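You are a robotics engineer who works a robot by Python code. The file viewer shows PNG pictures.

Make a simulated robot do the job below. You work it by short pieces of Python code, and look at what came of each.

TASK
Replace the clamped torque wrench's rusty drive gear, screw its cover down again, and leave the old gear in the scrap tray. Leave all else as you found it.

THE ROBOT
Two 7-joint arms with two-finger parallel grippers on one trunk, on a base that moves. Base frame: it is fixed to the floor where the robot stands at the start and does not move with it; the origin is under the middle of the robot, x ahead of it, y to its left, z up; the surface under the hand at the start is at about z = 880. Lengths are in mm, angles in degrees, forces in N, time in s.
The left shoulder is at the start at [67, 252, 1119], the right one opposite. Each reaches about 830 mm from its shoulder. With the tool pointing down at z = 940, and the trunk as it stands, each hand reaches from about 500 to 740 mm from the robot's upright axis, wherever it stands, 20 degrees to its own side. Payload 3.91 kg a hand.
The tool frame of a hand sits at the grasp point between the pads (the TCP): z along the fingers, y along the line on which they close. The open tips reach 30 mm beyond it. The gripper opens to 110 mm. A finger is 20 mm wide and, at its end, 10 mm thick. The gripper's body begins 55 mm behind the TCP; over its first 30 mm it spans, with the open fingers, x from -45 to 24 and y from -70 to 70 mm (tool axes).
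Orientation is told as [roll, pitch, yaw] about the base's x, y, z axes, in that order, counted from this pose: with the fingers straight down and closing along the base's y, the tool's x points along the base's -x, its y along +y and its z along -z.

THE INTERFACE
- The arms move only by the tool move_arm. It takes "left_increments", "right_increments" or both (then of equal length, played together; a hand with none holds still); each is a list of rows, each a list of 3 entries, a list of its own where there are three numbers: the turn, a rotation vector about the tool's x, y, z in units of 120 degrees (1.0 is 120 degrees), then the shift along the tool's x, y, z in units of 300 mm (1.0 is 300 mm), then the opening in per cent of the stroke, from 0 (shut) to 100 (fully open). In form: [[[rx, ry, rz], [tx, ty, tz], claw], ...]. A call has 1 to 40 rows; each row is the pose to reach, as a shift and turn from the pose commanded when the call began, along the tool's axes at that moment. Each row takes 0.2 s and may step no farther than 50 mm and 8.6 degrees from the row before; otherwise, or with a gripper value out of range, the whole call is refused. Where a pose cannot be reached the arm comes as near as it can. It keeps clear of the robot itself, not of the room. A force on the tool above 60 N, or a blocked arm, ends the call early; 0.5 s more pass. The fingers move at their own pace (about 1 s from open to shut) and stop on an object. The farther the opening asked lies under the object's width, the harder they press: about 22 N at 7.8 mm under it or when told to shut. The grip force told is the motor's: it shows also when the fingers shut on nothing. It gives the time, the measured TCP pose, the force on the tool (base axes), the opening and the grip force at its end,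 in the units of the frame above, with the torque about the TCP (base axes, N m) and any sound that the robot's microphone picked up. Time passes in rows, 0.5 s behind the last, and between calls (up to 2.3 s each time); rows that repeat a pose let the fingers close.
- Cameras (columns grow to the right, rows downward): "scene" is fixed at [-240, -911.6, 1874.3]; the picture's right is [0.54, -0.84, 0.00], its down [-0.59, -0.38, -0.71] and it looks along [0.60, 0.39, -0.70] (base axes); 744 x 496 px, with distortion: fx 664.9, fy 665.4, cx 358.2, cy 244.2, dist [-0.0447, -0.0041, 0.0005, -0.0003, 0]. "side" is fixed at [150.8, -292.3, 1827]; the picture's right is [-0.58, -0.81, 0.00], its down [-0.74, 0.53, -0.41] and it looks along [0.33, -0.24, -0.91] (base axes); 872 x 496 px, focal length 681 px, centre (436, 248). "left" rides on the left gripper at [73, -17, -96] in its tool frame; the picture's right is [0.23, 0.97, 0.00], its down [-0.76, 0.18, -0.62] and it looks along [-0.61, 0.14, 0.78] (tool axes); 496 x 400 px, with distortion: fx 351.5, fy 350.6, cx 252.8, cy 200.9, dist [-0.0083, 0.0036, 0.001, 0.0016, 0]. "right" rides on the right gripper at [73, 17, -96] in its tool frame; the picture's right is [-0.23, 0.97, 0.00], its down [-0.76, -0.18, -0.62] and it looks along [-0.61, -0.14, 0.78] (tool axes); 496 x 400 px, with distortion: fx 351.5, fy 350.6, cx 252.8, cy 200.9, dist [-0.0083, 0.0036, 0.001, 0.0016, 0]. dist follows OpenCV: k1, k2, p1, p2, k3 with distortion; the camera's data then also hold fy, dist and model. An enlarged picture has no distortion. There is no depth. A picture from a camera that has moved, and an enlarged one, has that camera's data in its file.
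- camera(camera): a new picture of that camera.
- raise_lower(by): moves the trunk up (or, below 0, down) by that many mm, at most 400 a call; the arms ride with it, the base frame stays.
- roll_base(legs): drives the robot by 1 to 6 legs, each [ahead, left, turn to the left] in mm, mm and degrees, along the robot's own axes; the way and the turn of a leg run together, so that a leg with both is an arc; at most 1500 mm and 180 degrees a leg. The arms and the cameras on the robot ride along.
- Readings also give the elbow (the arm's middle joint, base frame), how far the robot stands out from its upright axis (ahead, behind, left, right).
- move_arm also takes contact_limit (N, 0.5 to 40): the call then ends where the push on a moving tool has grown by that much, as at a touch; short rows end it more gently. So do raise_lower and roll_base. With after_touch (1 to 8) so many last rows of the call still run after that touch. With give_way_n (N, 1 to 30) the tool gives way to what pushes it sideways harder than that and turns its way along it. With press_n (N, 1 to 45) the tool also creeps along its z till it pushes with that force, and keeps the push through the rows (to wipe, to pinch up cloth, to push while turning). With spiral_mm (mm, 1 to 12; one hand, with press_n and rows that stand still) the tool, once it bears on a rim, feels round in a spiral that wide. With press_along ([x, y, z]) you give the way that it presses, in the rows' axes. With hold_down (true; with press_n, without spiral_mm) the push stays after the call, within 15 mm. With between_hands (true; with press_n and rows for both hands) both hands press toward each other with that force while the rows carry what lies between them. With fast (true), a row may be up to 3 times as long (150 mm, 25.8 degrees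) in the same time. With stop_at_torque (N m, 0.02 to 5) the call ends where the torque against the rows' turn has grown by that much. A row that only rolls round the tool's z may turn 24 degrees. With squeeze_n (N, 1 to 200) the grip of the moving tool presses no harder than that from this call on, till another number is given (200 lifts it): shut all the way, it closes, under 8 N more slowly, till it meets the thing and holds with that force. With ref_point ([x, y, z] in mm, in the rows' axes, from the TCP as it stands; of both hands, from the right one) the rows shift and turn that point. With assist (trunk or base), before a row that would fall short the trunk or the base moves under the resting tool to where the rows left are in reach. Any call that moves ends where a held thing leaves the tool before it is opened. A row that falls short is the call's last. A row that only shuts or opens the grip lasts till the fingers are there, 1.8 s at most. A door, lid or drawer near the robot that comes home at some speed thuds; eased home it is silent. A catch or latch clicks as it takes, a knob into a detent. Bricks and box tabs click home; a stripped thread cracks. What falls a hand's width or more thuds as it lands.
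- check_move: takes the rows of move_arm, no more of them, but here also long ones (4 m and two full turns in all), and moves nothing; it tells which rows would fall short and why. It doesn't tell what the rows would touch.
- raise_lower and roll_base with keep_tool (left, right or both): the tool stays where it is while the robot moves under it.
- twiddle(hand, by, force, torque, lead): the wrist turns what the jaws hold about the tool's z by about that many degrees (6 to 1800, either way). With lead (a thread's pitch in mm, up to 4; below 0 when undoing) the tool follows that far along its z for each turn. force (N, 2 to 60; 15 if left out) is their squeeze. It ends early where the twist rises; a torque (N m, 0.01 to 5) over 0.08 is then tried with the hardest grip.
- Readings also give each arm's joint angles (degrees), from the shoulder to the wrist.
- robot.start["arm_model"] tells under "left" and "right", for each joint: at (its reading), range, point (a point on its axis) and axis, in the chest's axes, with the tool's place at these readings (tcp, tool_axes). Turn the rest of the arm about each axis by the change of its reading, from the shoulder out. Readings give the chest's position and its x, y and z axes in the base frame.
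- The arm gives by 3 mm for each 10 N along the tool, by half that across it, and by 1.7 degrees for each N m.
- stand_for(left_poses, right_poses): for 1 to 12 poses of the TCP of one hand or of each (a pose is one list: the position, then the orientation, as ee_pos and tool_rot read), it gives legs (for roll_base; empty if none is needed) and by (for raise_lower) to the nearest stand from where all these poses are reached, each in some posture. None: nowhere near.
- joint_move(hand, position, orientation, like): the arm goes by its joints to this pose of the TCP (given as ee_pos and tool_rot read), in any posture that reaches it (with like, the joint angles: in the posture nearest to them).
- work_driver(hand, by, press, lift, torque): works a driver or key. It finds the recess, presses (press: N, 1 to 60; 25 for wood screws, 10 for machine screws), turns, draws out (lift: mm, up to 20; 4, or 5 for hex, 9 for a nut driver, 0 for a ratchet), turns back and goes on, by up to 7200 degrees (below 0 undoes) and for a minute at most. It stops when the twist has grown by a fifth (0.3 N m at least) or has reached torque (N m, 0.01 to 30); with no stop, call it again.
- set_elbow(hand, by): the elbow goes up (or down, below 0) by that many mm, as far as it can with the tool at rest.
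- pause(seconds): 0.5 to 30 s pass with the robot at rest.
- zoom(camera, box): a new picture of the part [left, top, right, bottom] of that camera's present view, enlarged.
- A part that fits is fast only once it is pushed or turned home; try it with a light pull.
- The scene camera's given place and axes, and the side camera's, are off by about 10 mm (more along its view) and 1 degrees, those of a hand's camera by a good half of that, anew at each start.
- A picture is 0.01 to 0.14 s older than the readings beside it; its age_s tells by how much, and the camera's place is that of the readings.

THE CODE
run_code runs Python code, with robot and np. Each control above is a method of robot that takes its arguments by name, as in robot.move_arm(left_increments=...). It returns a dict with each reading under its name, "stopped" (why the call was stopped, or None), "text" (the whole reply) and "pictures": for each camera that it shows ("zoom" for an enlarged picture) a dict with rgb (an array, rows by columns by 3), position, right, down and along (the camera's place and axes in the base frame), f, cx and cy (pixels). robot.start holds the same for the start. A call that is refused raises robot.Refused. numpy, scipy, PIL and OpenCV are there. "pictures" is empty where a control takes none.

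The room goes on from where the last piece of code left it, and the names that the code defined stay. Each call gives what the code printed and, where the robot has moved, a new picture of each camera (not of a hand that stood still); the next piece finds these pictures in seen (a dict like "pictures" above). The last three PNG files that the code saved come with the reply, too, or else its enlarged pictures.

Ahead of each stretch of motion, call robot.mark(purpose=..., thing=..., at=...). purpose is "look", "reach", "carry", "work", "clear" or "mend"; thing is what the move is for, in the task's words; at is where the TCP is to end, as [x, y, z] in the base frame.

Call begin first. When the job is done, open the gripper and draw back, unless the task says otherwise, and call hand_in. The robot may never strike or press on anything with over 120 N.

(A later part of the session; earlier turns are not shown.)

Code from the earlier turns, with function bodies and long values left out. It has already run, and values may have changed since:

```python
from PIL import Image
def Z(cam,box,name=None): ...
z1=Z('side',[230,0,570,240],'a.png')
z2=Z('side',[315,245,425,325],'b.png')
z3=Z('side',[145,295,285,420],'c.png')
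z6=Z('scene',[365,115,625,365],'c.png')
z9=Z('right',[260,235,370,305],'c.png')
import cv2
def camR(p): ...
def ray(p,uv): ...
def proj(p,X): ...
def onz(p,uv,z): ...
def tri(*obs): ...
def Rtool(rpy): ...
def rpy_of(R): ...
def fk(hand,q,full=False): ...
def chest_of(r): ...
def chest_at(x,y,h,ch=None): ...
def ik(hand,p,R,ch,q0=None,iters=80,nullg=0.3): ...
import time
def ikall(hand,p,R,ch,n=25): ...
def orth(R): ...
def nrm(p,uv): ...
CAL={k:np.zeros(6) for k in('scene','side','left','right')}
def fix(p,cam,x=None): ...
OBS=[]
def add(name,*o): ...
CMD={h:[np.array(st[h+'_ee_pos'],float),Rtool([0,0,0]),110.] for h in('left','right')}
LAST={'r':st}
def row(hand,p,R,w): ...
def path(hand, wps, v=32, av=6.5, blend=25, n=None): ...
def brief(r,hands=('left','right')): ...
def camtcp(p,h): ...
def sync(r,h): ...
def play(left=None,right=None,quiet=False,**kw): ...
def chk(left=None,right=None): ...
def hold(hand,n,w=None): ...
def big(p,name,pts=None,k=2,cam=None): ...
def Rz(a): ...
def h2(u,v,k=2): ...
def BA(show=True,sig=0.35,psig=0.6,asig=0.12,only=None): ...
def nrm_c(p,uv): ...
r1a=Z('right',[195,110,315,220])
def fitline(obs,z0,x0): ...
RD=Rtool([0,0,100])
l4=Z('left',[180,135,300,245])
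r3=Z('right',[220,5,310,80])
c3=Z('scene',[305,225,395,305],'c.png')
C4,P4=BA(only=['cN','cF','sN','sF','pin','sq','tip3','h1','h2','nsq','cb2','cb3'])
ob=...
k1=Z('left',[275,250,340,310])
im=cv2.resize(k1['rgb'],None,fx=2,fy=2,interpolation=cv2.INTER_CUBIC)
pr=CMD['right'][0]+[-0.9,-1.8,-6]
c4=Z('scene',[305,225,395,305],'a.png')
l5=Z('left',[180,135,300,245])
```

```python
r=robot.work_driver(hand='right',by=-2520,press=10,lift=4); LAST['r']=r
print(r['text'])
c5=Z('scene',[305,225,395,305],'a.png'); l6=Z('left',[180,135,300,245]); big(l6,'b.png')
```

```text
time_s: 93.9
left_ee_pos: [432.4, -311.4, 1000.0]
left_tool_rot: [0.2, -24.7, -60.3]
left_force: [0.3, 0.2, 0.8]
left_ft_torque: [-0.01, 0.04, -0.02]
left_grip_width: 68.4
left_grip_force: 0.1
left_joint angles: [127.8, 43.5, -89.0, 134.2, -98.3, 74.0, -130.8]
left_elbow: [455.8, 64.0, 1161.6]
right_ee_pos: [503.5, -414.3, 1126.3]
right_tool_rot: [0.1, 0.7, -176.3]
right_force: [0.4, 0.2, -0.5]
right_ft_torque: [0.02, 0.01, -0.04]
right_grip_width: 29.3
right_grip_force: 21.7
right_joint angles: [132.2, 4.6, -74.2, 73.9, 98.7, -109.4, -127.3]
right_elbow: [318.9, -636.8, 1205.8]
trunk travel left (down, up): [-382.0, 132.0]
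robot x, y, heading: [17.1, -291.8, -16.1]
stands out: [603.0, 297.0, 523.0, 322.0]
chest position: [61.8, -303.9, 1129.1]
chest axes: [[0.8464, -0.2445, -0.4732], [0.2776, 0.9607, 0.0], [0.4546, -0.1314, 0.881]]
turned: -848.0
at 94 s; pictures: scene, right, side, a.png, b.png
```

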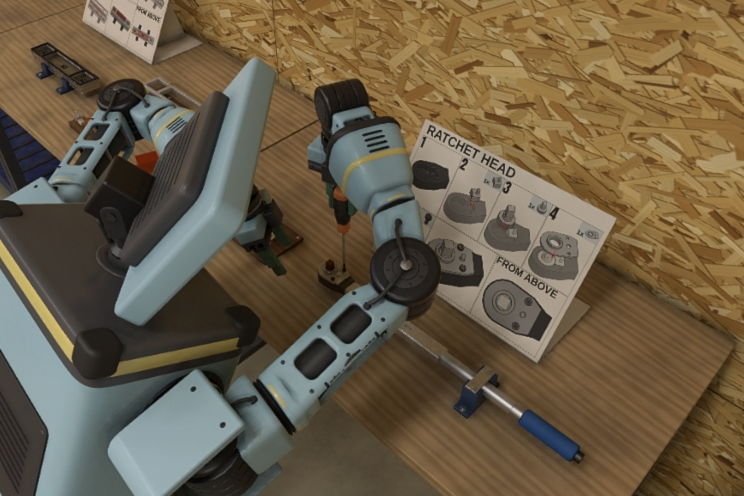

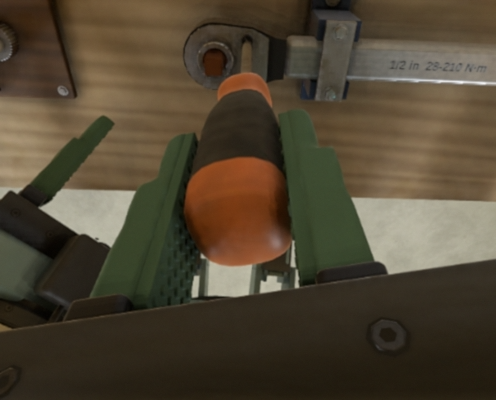

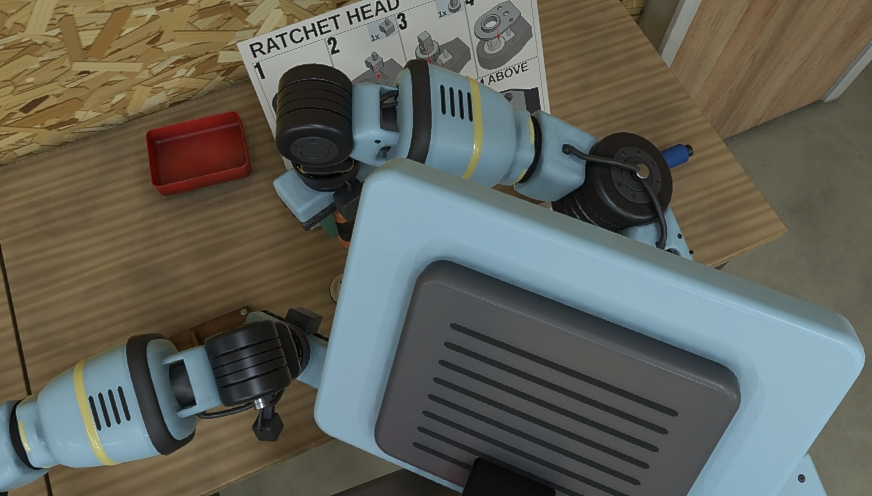

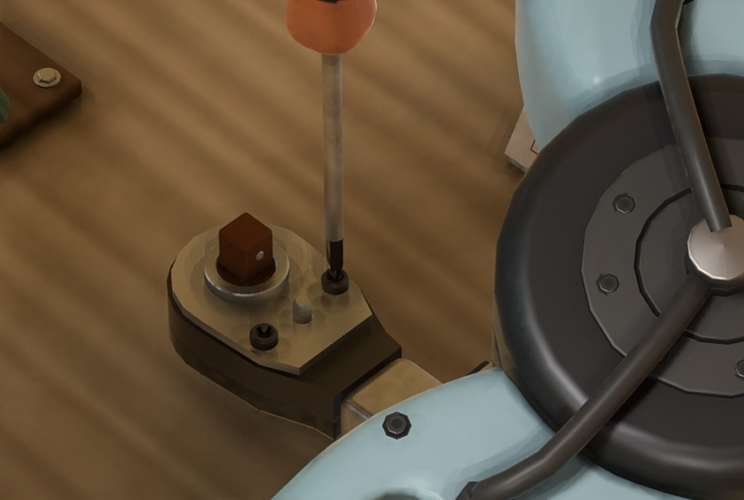

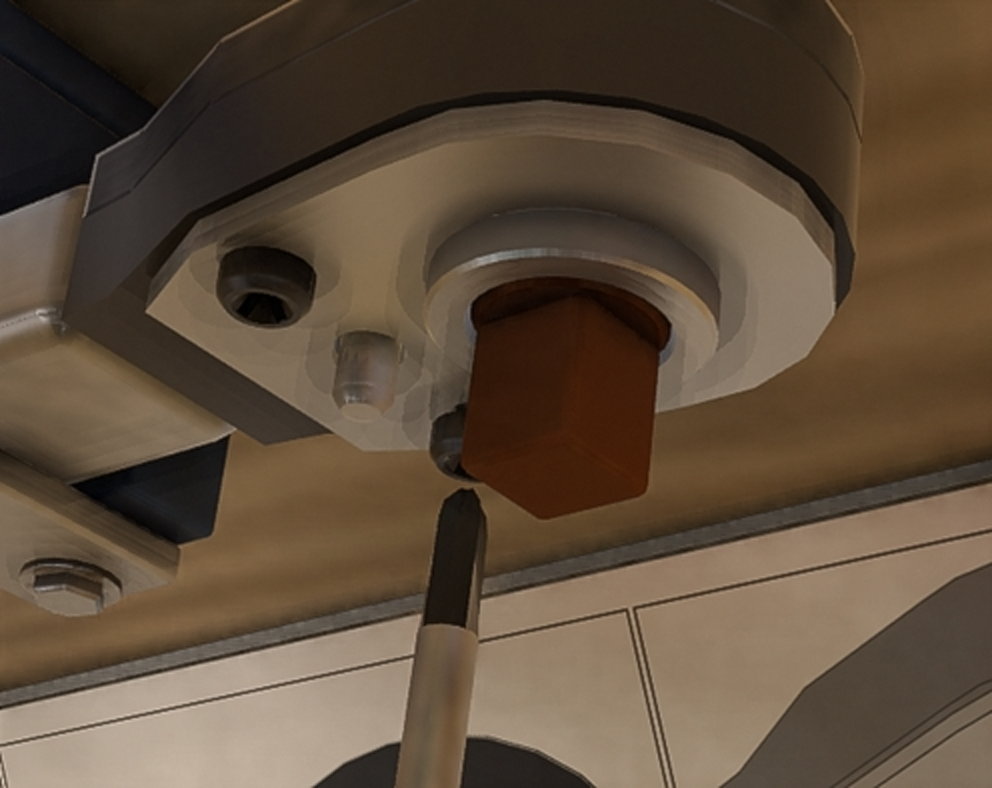

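```python
def drv(by,**kw):
    t=time.time(); r=robot.work_driver(hand='right',by=by,**{**dict(press=10,lift=4),**kw}); LAST['r']=r
    sync(r,'right'); brief(r,['right']); print('wall',round(time.time()-t)); return r
r=drv(-1500)
c5=Z('scene',[315,245,375,295],'a.png'); l6=Z('left',[195,160,275,225]); big(l6,'b.png')
```

```text
right pos [504.5, -415.1, 1127.6] rot [0.1, 0.6, 163.8] F [0.6, 0.0, -0.7] T [-0.03, 0.01, 0.01] w 29.3 g 22.1 q [131.6, 4.7, -75.2, 73.9, 98.9, -108.7, -107.4]
   cmd [ 504.5 -415.1 1127.6] [  0.1   0.6 163.8] 
stopped: None | t 142.7 | ['turned: -1002.0']
wall 35
at 143 s; pictures: scene, right, side, a.png, b.png
```

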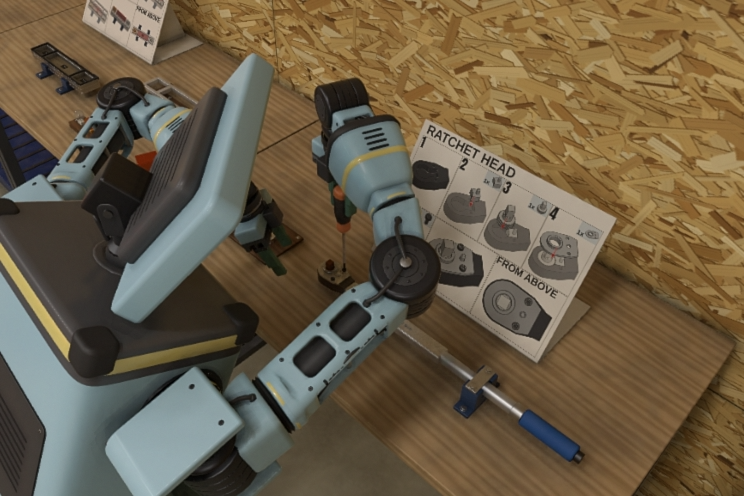

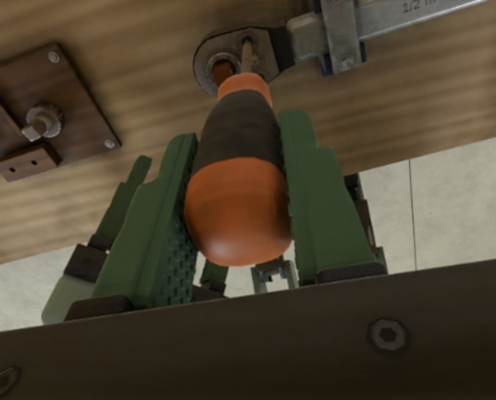

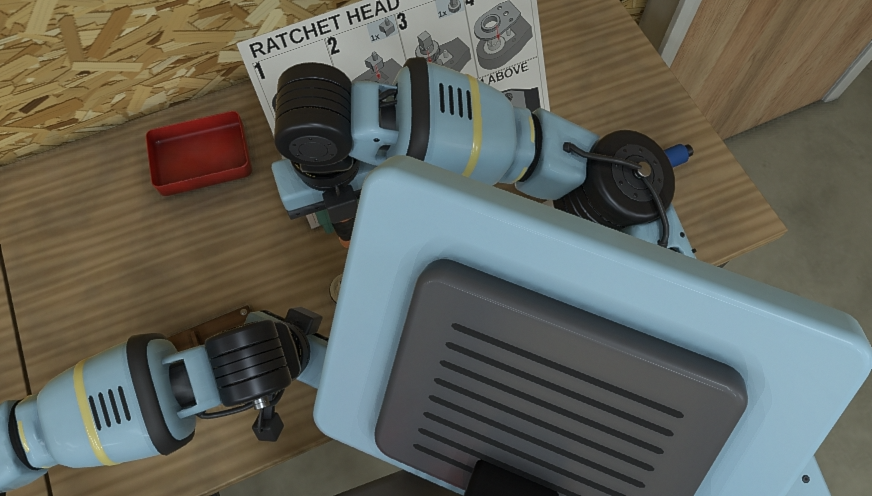

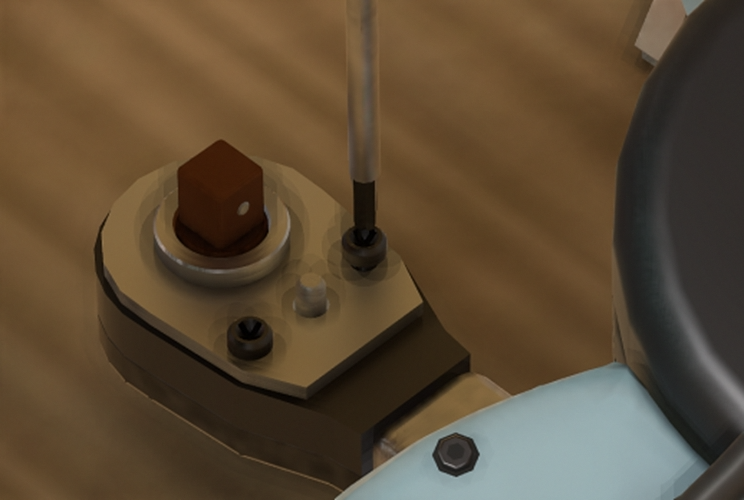

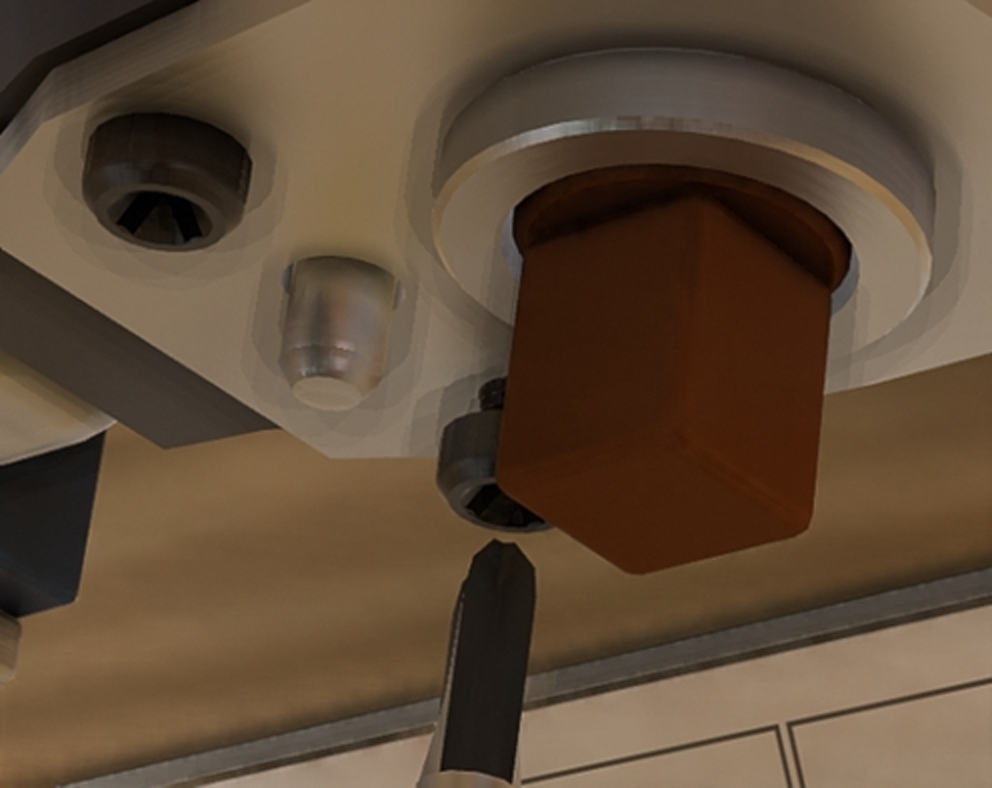

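```python
print(r['text'])
sF=P4['sF'].copy(); sN=P4['sN'].copy()
def rise(p,cam,uv,s):
    o,dr=ray(fix(p,cam),uv); A=np.c_[dr,[0,0,-1.]]; t=np.linalg.lstsq(A,s-o,rcond=None)[0]; return round(t[1],2),round(np.linalg.norm(A@t-(s-o)),2)
print(rise(c5,'scene',(365,237),sF),rise(c5,'scene',(250,329),sN))
print(rise(l6,'left',h2(507,503),sF),rise(l6,'left',h2(161,216),sN))
```

```text
time_s: 142.7
left_ee_pos: [432.4, -311.4, 1000.0]
left_tool_rot: [0.2, -24.7, -60.3]
left_force: [0.3, 0.6, 0.0]
left_ft_torque: [-0.01, 0.0, -0.02]
left_grip_width: 68.4
left_grip_force: 0.1
left_joint angles: [126.8, 43.5, -89.7, 134.2, -99.3, 73.4, -130.7]
left_elbow: [453.0, 60.9, 1165.3]
right_ee_pos: [504.5, -415.1, 1127.6]
right_tool_rot: [0.1, 0.6, 163.8]
right_force: [0.6, 0.0, -0.7]
right_ft_torque: [-0.03, 0.01, 0.01]
right_grip_width: 29.3
right_grip_force: 22.1
right_joint angles: [131.6, 4.7, -75.2, 73.9, 98.9, -108.7, -107.4]
right_elbow: [319.5, -639.7, 1214.6]
trunk travel left (down, up): [-389.0, 125.0]
robot x, y, heading: [17.1, -291.8, -16.1]
stands out: [605.0, 295.0, 522.0, 322.0]
chest position: [59.9, -303.8, 1134.5]
chest axes: [[0.8503, -0.2457, -0.4655], [0.2776, 0.9607, 0.0], [0.4472, -0.1292, 0.8851]]
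turned: -1002.0
(np.float64(3.04), np.float64(0.28)) (np.float64(0.17), np.float64(0.07))
(np.float64(5.28), np.float64(0.73)) (np.float64(2.06), np.float64(0.28))
at 143 s; pictures: none, as the robot has not moved
```

```python
r=drv(-450)
c6=Z('scene',[315,245,375,295],'a.png'); l7=Z('left',[195,160,275,225]); big(l7,'b.png')
```

```text
right pos [506.8, -414.3, 1122.5] rot [0.2, 0.3, 53.0] F [-0.3, -0.6, -0.8] T [0.06, 0.06, -0.04] w 29.3 g 22.0 q [137.7, 5.7, -85.4, 73.3, 107.7, -102.0, 1.2]
   cmd [ 506.8 -414.3 1122.5] [ 0.2  0.3 53. ] 
stopped: None | t 168.1 | ['turned: -449.0']
wall 19
at 168 s; pictures: scene, right, side, a.png, b.png
```

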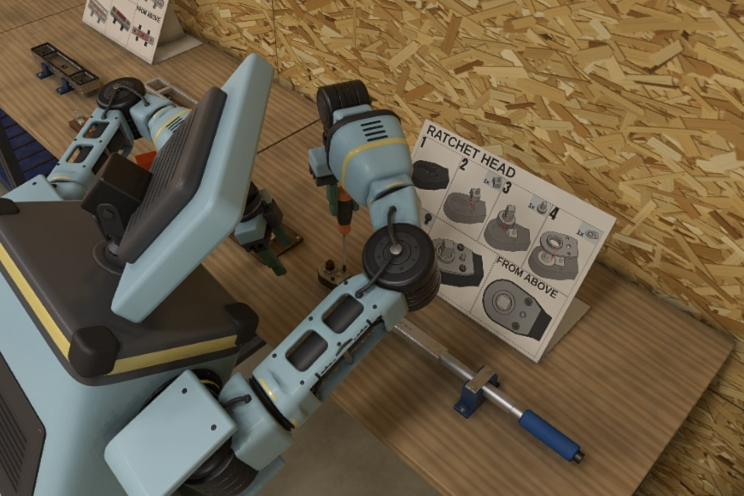

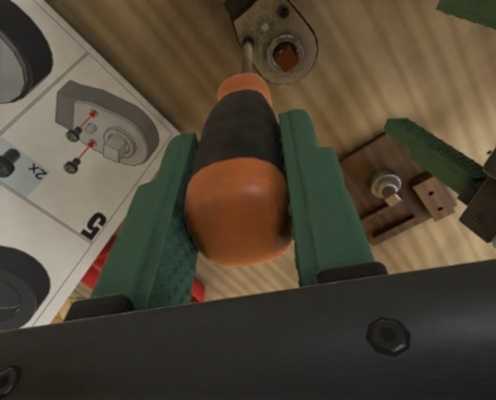

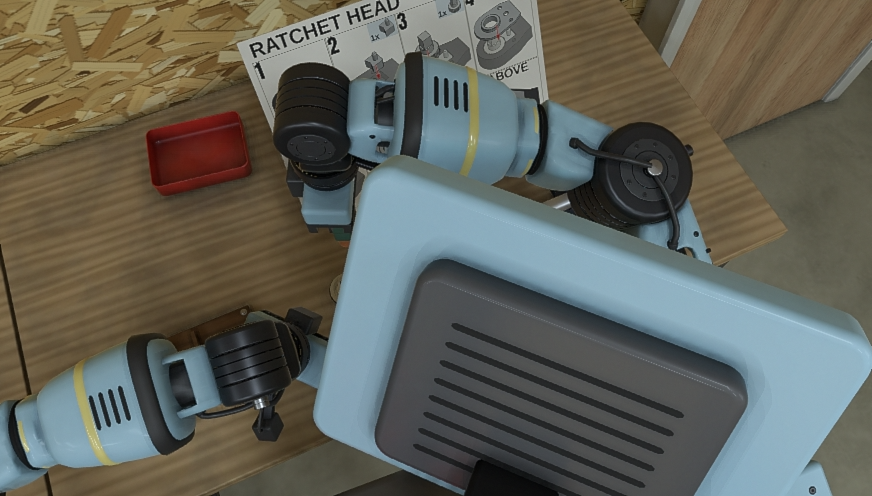

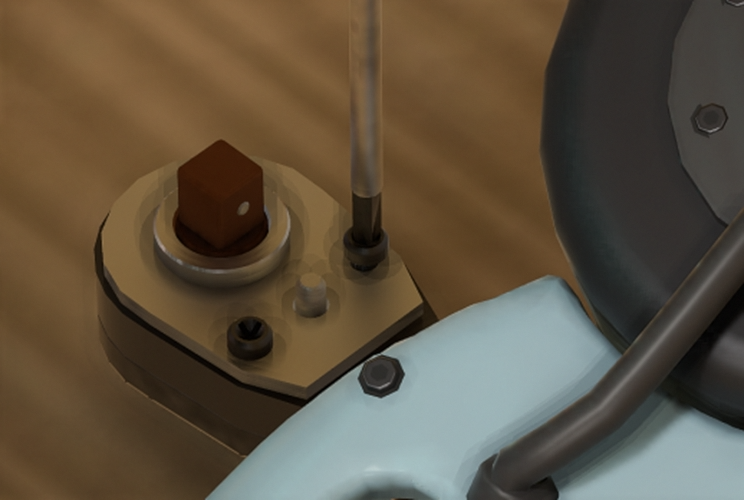

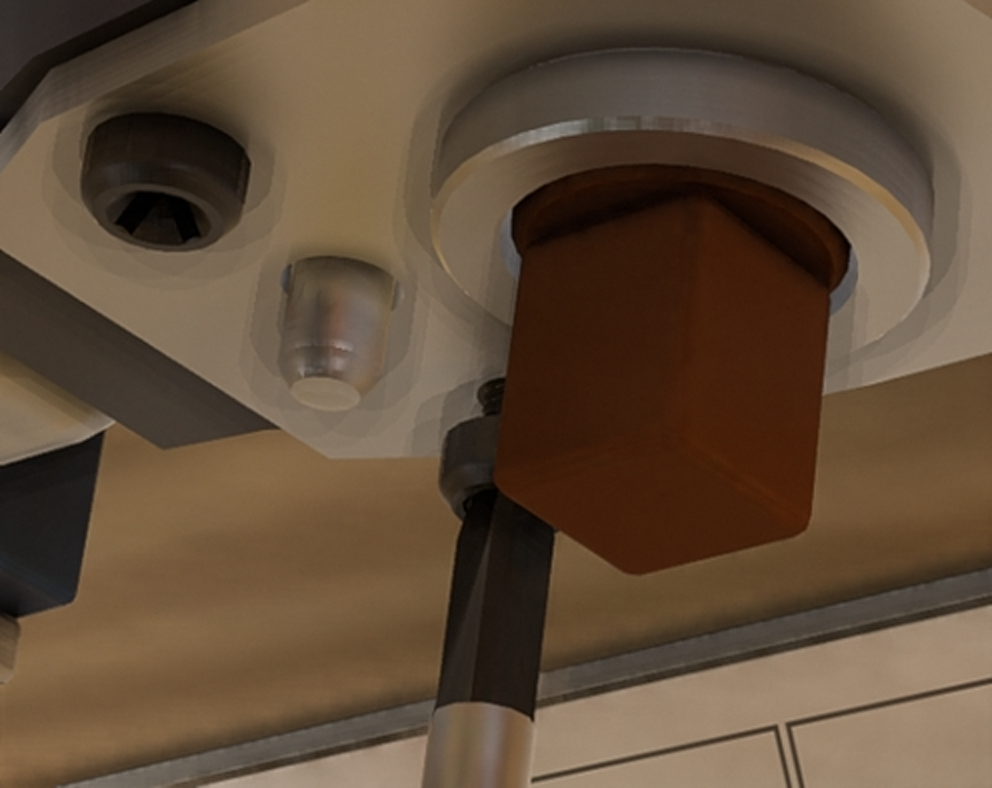

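```python
RD=Rtool([0,0,53]); p0=CMD['right'][0].copy(); R_=CMD['right'][1]
pr=np.array([475.4,-408.2,1128.])
robot.mark(purpose='carry',thing='screwdriver to the near cover screw',at=list(pr))
pa=[(p0-R_[:,2]*3,R_,0),(p0-R_[:,2]*8,R_,0),(np.array([504,-414,1134.5]),RD,0),(np.array([495,-412.3,1135.5]),RD,0),(np.array([483,-409.8,1135]),RD,0),(np.array([476.5,-408.4,1132]),RD,0),(pr,RD,0)]
r=play(right=pa)
c7=Z('scene',[315,245,375,295],'a.png'); l8=Z('left',[185,150,275,225]); big(l8,'b.png'); r4=Z('right',[215,5,305,80]); big(r4,'c.png')
```

```text
right pos [473.0, -408.9, 1127.6] rot [-0.3, 0.2, 52.8] F [0.3, -1.1, -1.3] T [-0.03, 0.02, -0.01] w 29.3 g 22.2 q [138.2, 8.3, -83.5, 81.9, 108.9, -101.9, 8.0]
   cmd [ 475.4 -408.2 1128. ] [ 0.  0. 53.] 
stopped: None | t 169.9 | ["right joints allow a turn about the tool's z of: [180.0, -180.0]"]
at 170 s; pictures: scene, right, side, a.png, b.png, c.png
```

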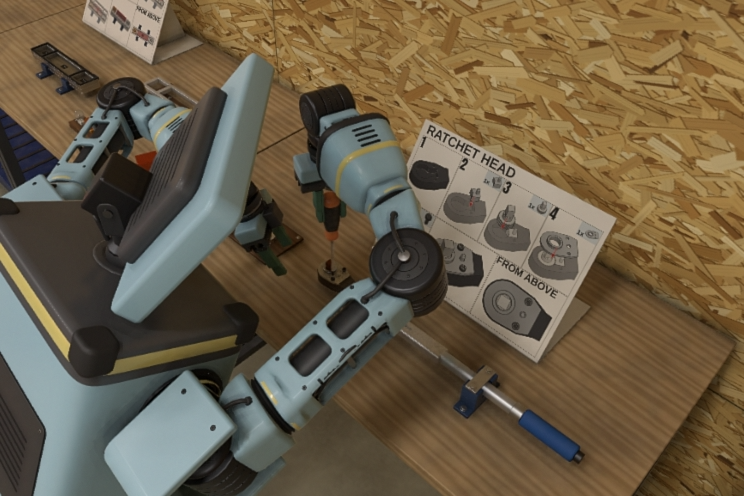

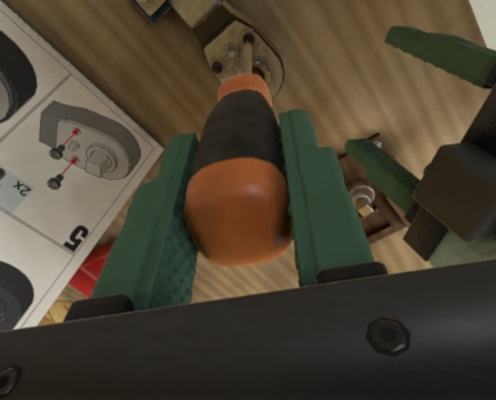

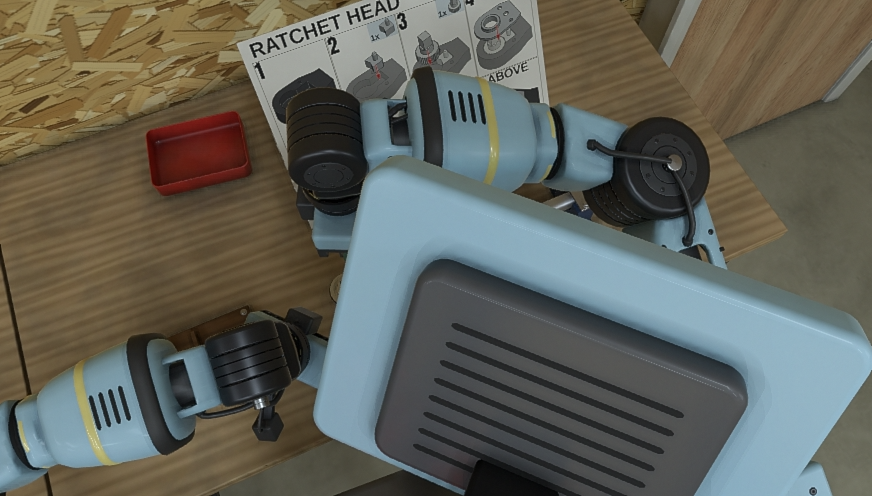

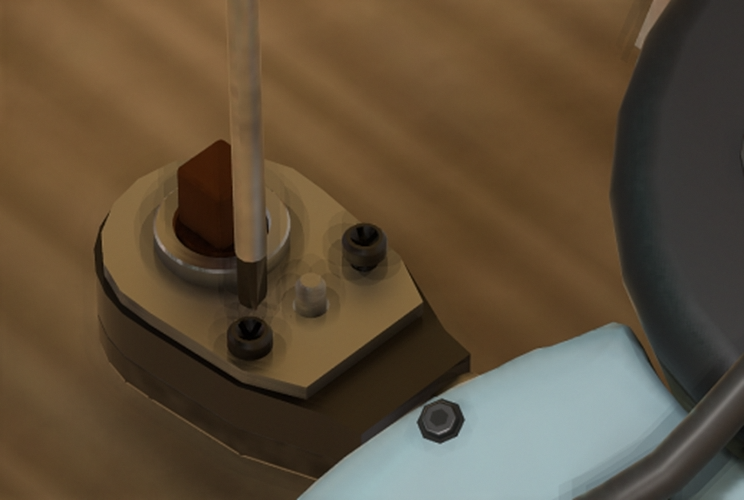

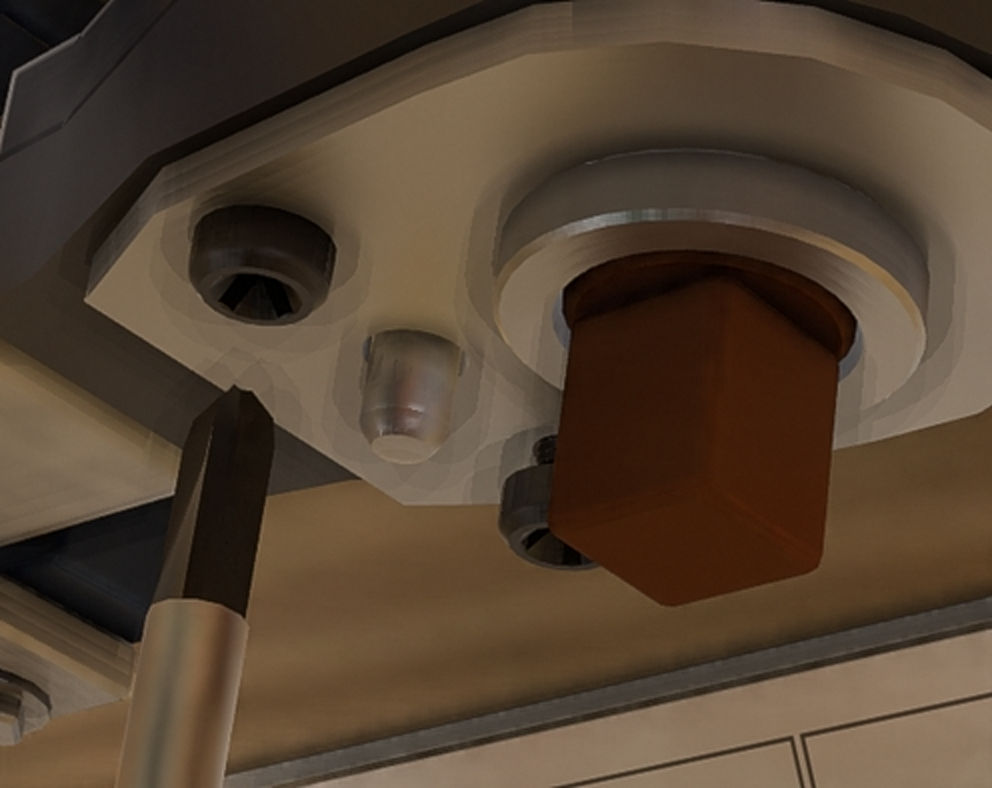

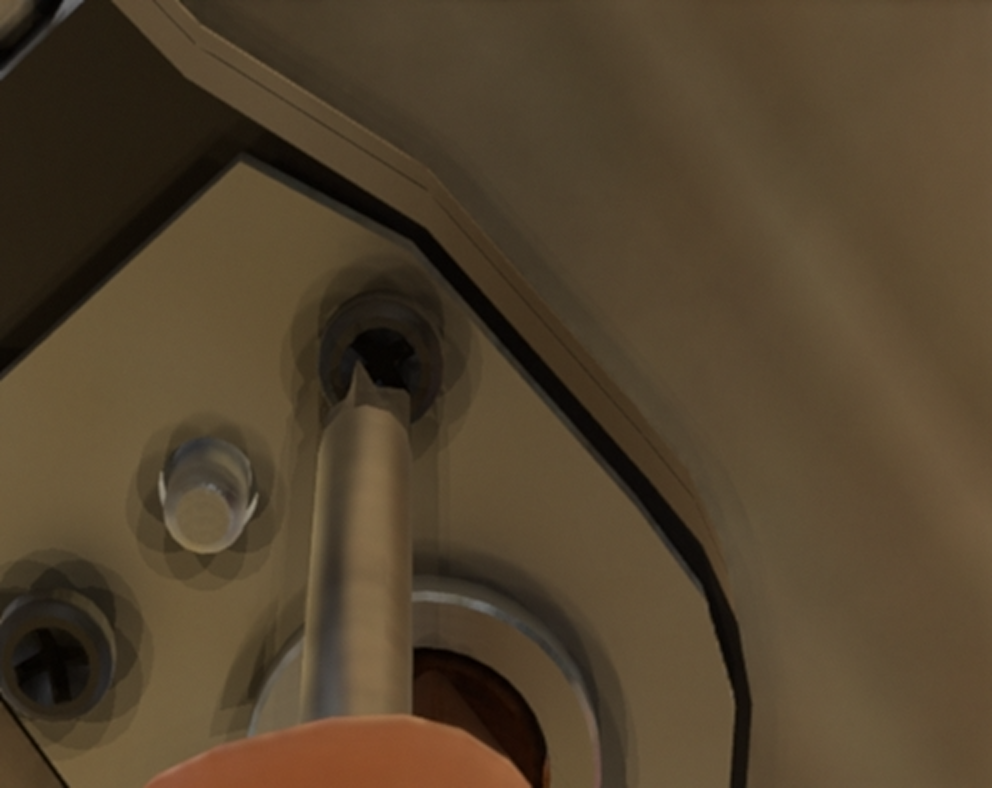

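```python
robot.mark(purpose='work',thing='near cover screw',at=list(pr))
r=drv(-1620)
c8=Z('scene',[315,245,375,295],'a.png'); l9=Z('left',[185,150,275,225]); big(l9,'b.png')
```

```text
right pos [474.3, -407.2, 1125.5] rot [0.4, 0.3, -161.4] F [-0.6, 0.4, -0.6] T [-0.02, -0.02, -0.01] w 29.3 g 21.9 q [127.9, 5.8, -70.3, 82.2, 97.4, -111.8, -135.3]
   cmd [ 474.3 -407.2 1125.5] [   0.4    0.3 -161.4] 
stopped: None | t 224.5 | ['turned: -483.0']
wall 65
at 225 s; pictures: scene, right, side, a.png, b.png
```

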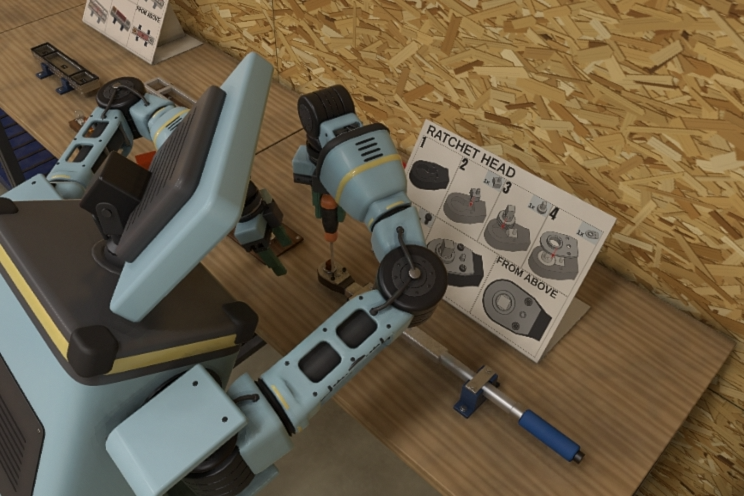

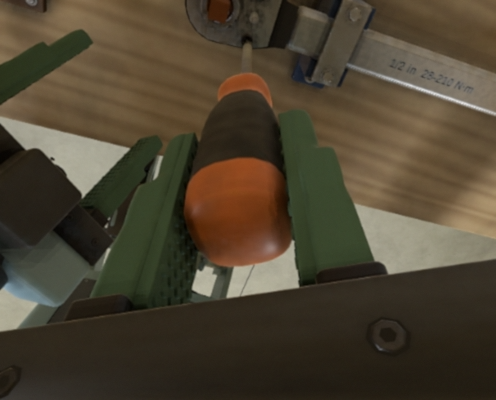

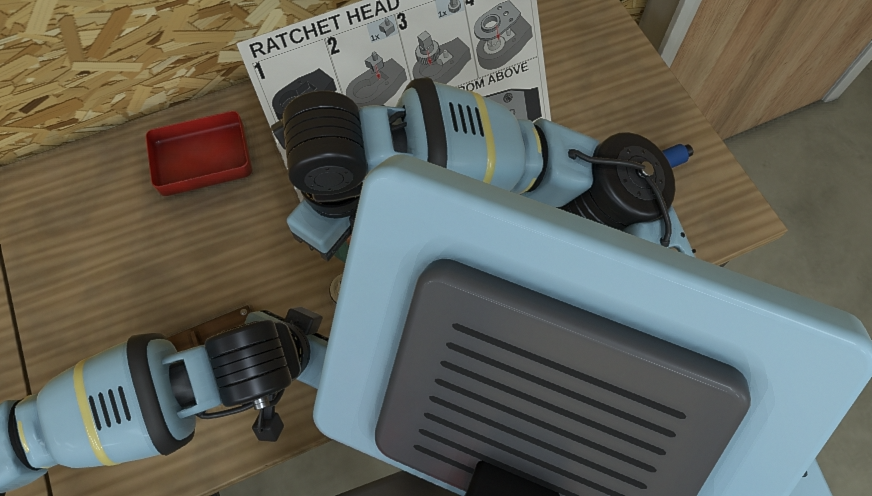

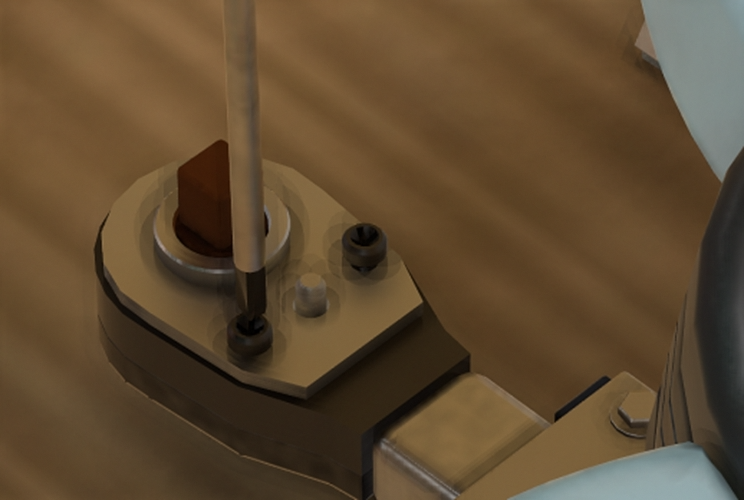

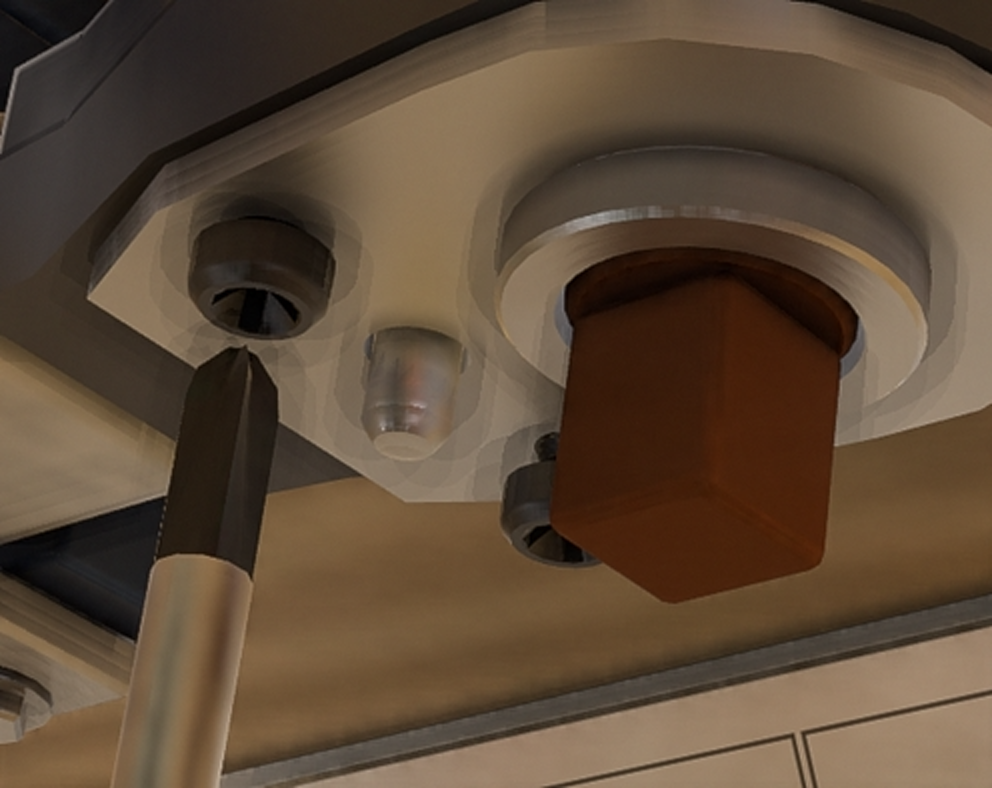

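```python
r=drv(-1420)
c8=Z('scene',[315,245,375,295],'a.png'); l9=Z('left',[185,150,275,225]); big(l9,'b.png')
print(rise(c7,'scene',(365,234),sF))
```

```text
right pos [474.5, -407.4, 1127.5] rot [0.4, 0.5, 177.9] F [-0.2, -0.7, -1.0] T [-0.03, 0.0, -0.03] w 29.3 g 21.9 q [130.9, 6.7, -74.0, 82.1, 100.6, -108.9, -115.1]
   cmd [ 474.5 -407.4 1127.5] [  0.4   0.5 177.9] 
stopped: None | t 274.9 | ['turned: -1003.0']
wall 52
(np.float64(3.89), np.float64(0.28))
at 275 s; pictures: scene, right, side, a.png, b.png
```

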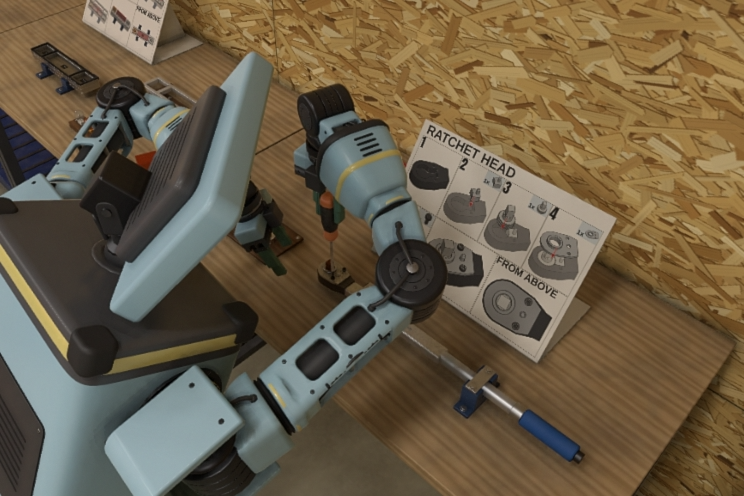

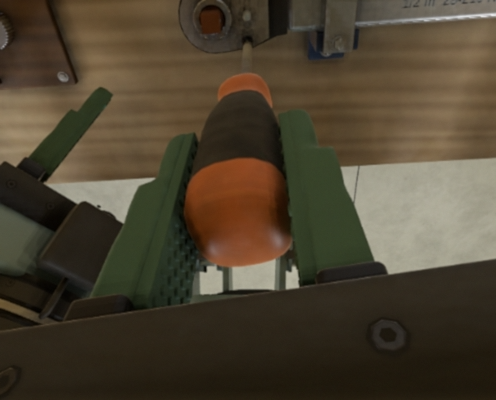

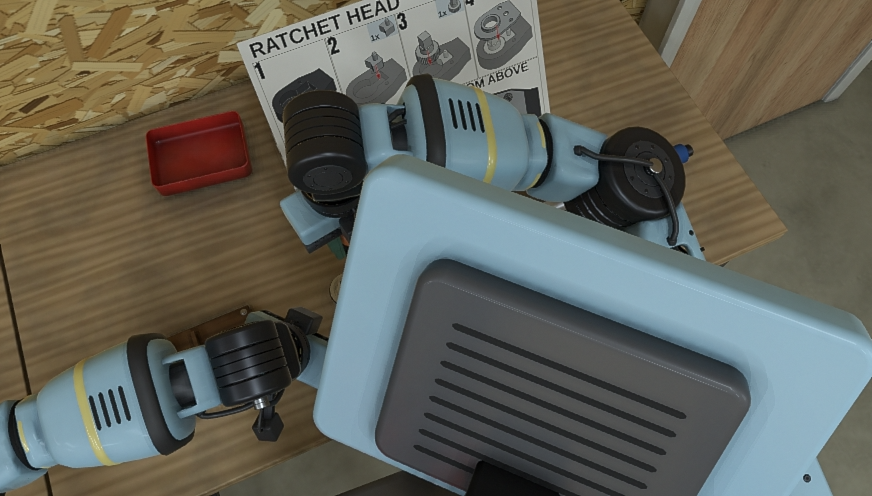

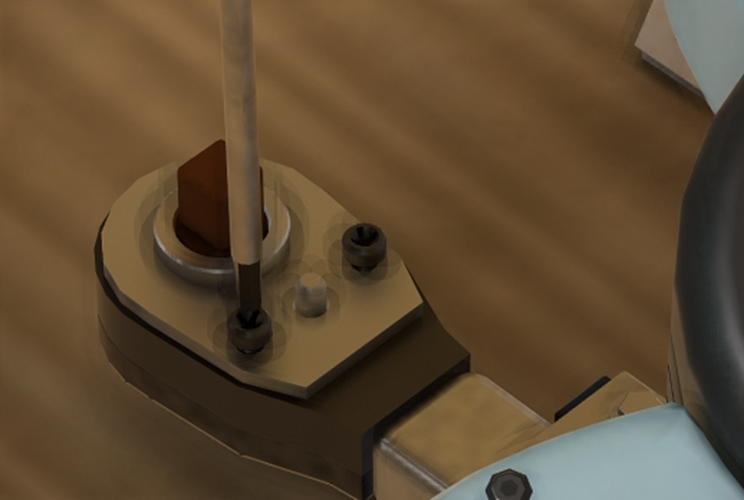

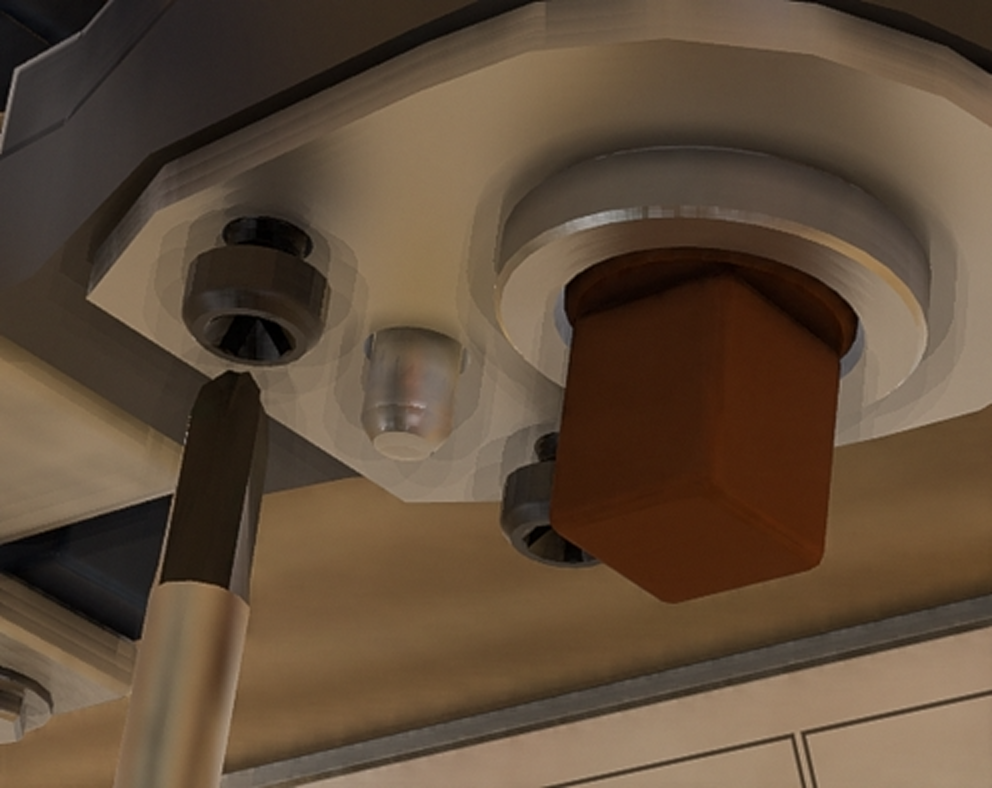

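```python
def crop(p,c,w,h,k,gain=2.0):
    x,y=int(c[0]),int(c[1]); a=p['rgb'][y-h:y+h,x-w:x+w].astype(float)*gain
    return cv2.resize(np.clip(a,0,255).astype(np.uint8),None,fx=k,fy=k,interpolation=cv2.INTER_CUBIC)
Image.fromarray(np.hstack([crop(p,(365,250),32,45,4) for p in(c5,c6,c7,c8)])).save('a.png')
def warp(p,ref):
    s=ref['f']/p['f']; M=np.array([[s,0,ref['cx']-s*p['cx']],[0,s,ref['cy']-s*p['cy']]]); q=dict(ref); q['rgb']=cv2.warpAffine(p['rgb'],M,ref['rgb'].shape[1::-1],flags=cv2.INTER_CUBIC); return q
Image.fromarray(np.hstack([crop(warp(p,l6),(230,215),50,65,3) for p in(l5,l6,l7,l9)])).save('b.png')
```

```text
at 275 s; pictures: a.png, b.png
```

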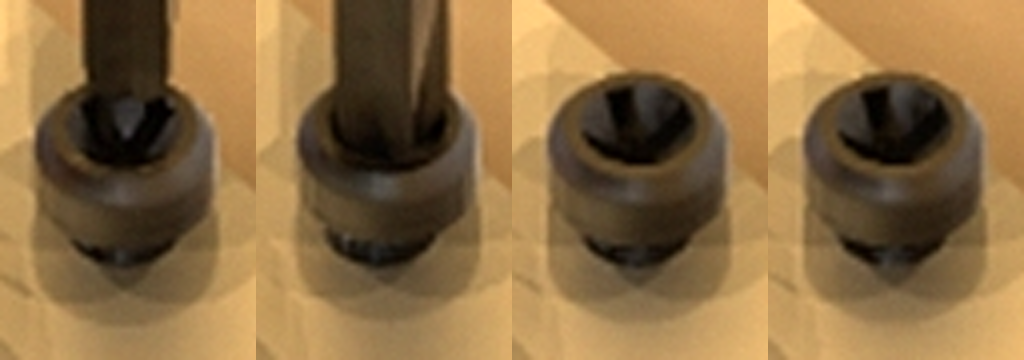

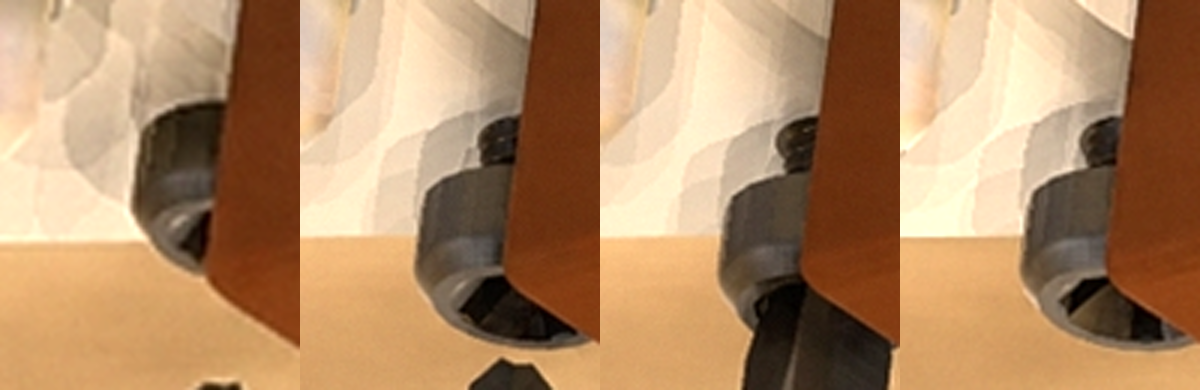

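```python
r=drv(-270)
c9=Z('scene',[315,245,375,295]); l10=Z('left',[185,150,275,225])
Image.fromarray(np.hstack([crop(p,(250,335),32,45,4) for p in(c7,c8,c9)])).save('a.png')
Image.fromarray(np.hstack([crop(p,(125,145),60,60,3) for p in(l8,l9,l10)])).save('b.png')
```

```text
right pos [474.0, -406.3, 1123.0] rot [0.5, 0.6, 170.2] F [0.4, -0.7, -0.8] T [-0.02, -0.02, 0.0] w 29.3 g 22.0 q [129.0, 6.2, -71.9, 82.5, 98.5, -110.6, -106.9]
   cmd [ 474.  -406.3 1123. ] [  0.5   0.6 170.2] 
stopped: None | t 285.7 | ['turned: -268.0']
wall 9
at 286 s; pictures: scene, right, side, a.png, b.png
```

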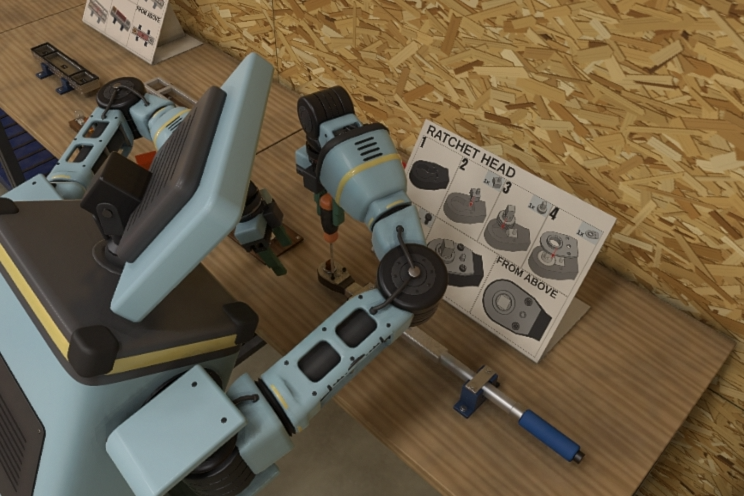

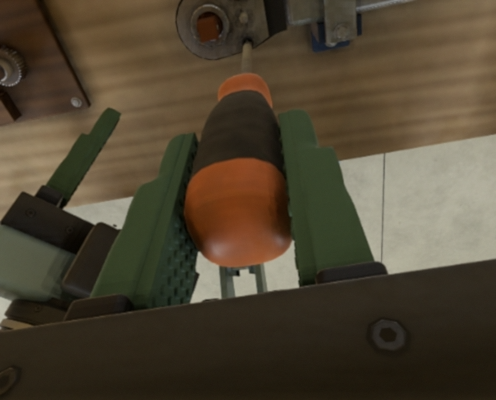

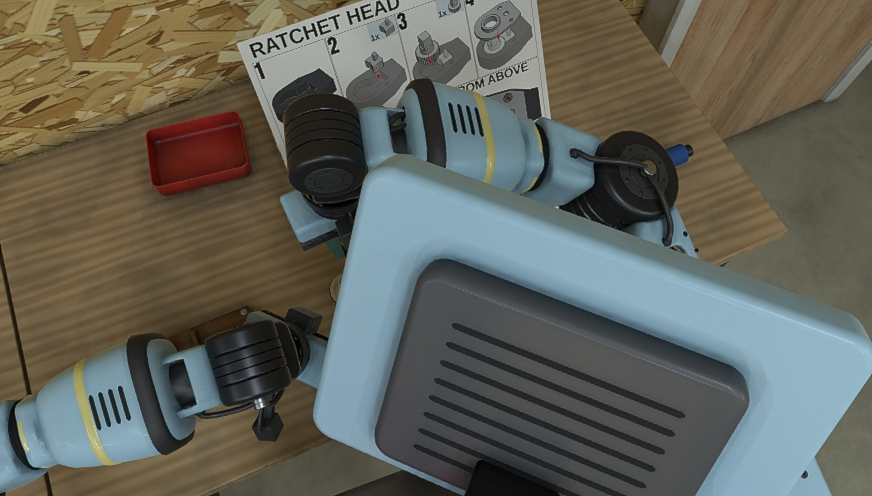

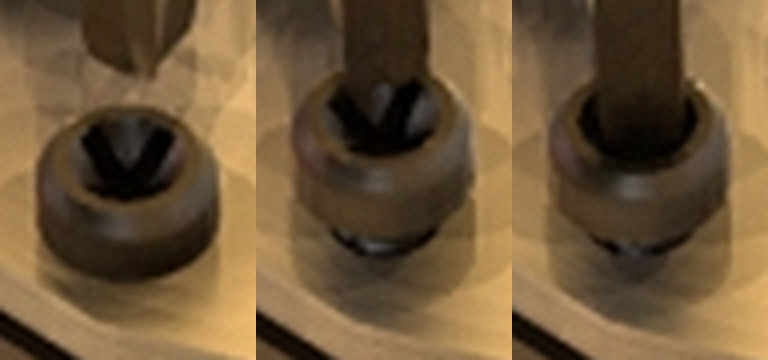

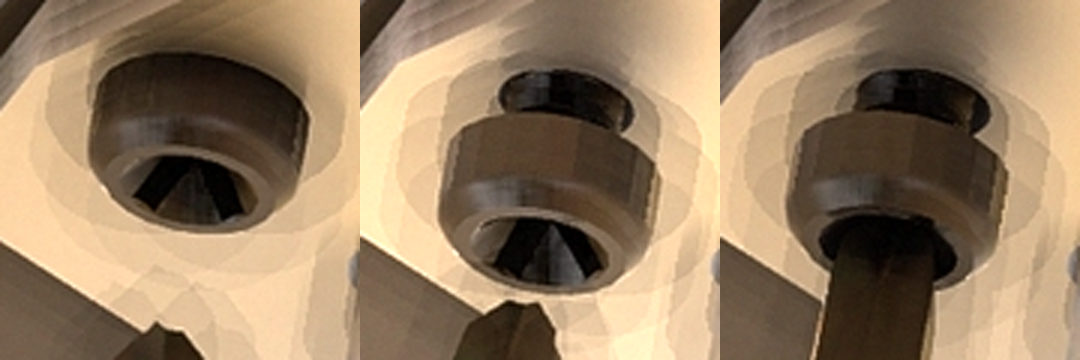

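```python
G=P4['sq'].copy(); nb=(P4['sF']-P4['sN'])+(P4['cF']-P4['cN'])+(P4['cb3']-P4['cb2']); nb[2]=0; nb/=np.linalg.norm(nb); ua=np.array([-nb[1],nb[0],0]); WY=np.degrees(np.arctan2(nb[1],nb[0])); print('wrench yaw',WY)
def W(a,b,z): return np.array([G[0],G[1],0])+ua*a+nb*b+[0,0,z]
def toW(X): X=np.array(X); return np.array([(X-G)@ua,(X-G)@nb,X[2]])
for n in('sN','sF','pin','cN','cF'): print(n,toW(P4[n]))
def circ(c,rad,z,n=24): return [np.array([c[0]+rad*np.cos(t),c[1]+rad*np.sin(t),z]) for t in np.linspace(0,2*np.pi,n,endpoint=False)]
pts=circ(G,13.5,932.2)+circ(G,13.5,936.2)+circ(G,9.3,936.2)+[W(a,b,952) for a in(-6.35,6.35) for b in(-6.35,6.35)]+circ(G,23,932.2)
big(l4,'a.png',pts,cam='left'); big(r1a,'b.png',pts,cam='right'); big(z2,'c.png',pts,cam='side',k=1)
q3=fix(z3,'side')
for n,uv in(('r2n',(286,319)),('r2f',(249,185)),('r1n',(385,278)),('r1f',(346,144))): X=onz(q3,uv,893.5); print(n,X,toW(X))
```

```text
wrench yaw -11.677609786654342
sN [-24.   -15.9  935.94]
sF [-24.06  15.1  935.83]
pin [-24.95  -0.42 938.91]
cN [-39.81 -16.58 932.1 ]
cF [-39.87  15.4  932.36]
r2n [ 541.75 -131.52  893.5 ] [260.12  -7.9  893.5 ]
r2f [ 593.05 -143.07  893.5 ] [259.18  44.67 893.5 ]
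r1n [ 534.42 -166.43  893.5 ] [224.45  -8.01 893.5 ]
r1f [ 586.31 -178.21  893.5 ] [223.41  45.19 893.5 ]
at 286 s; pictures: a.png, b.png, c.png
```

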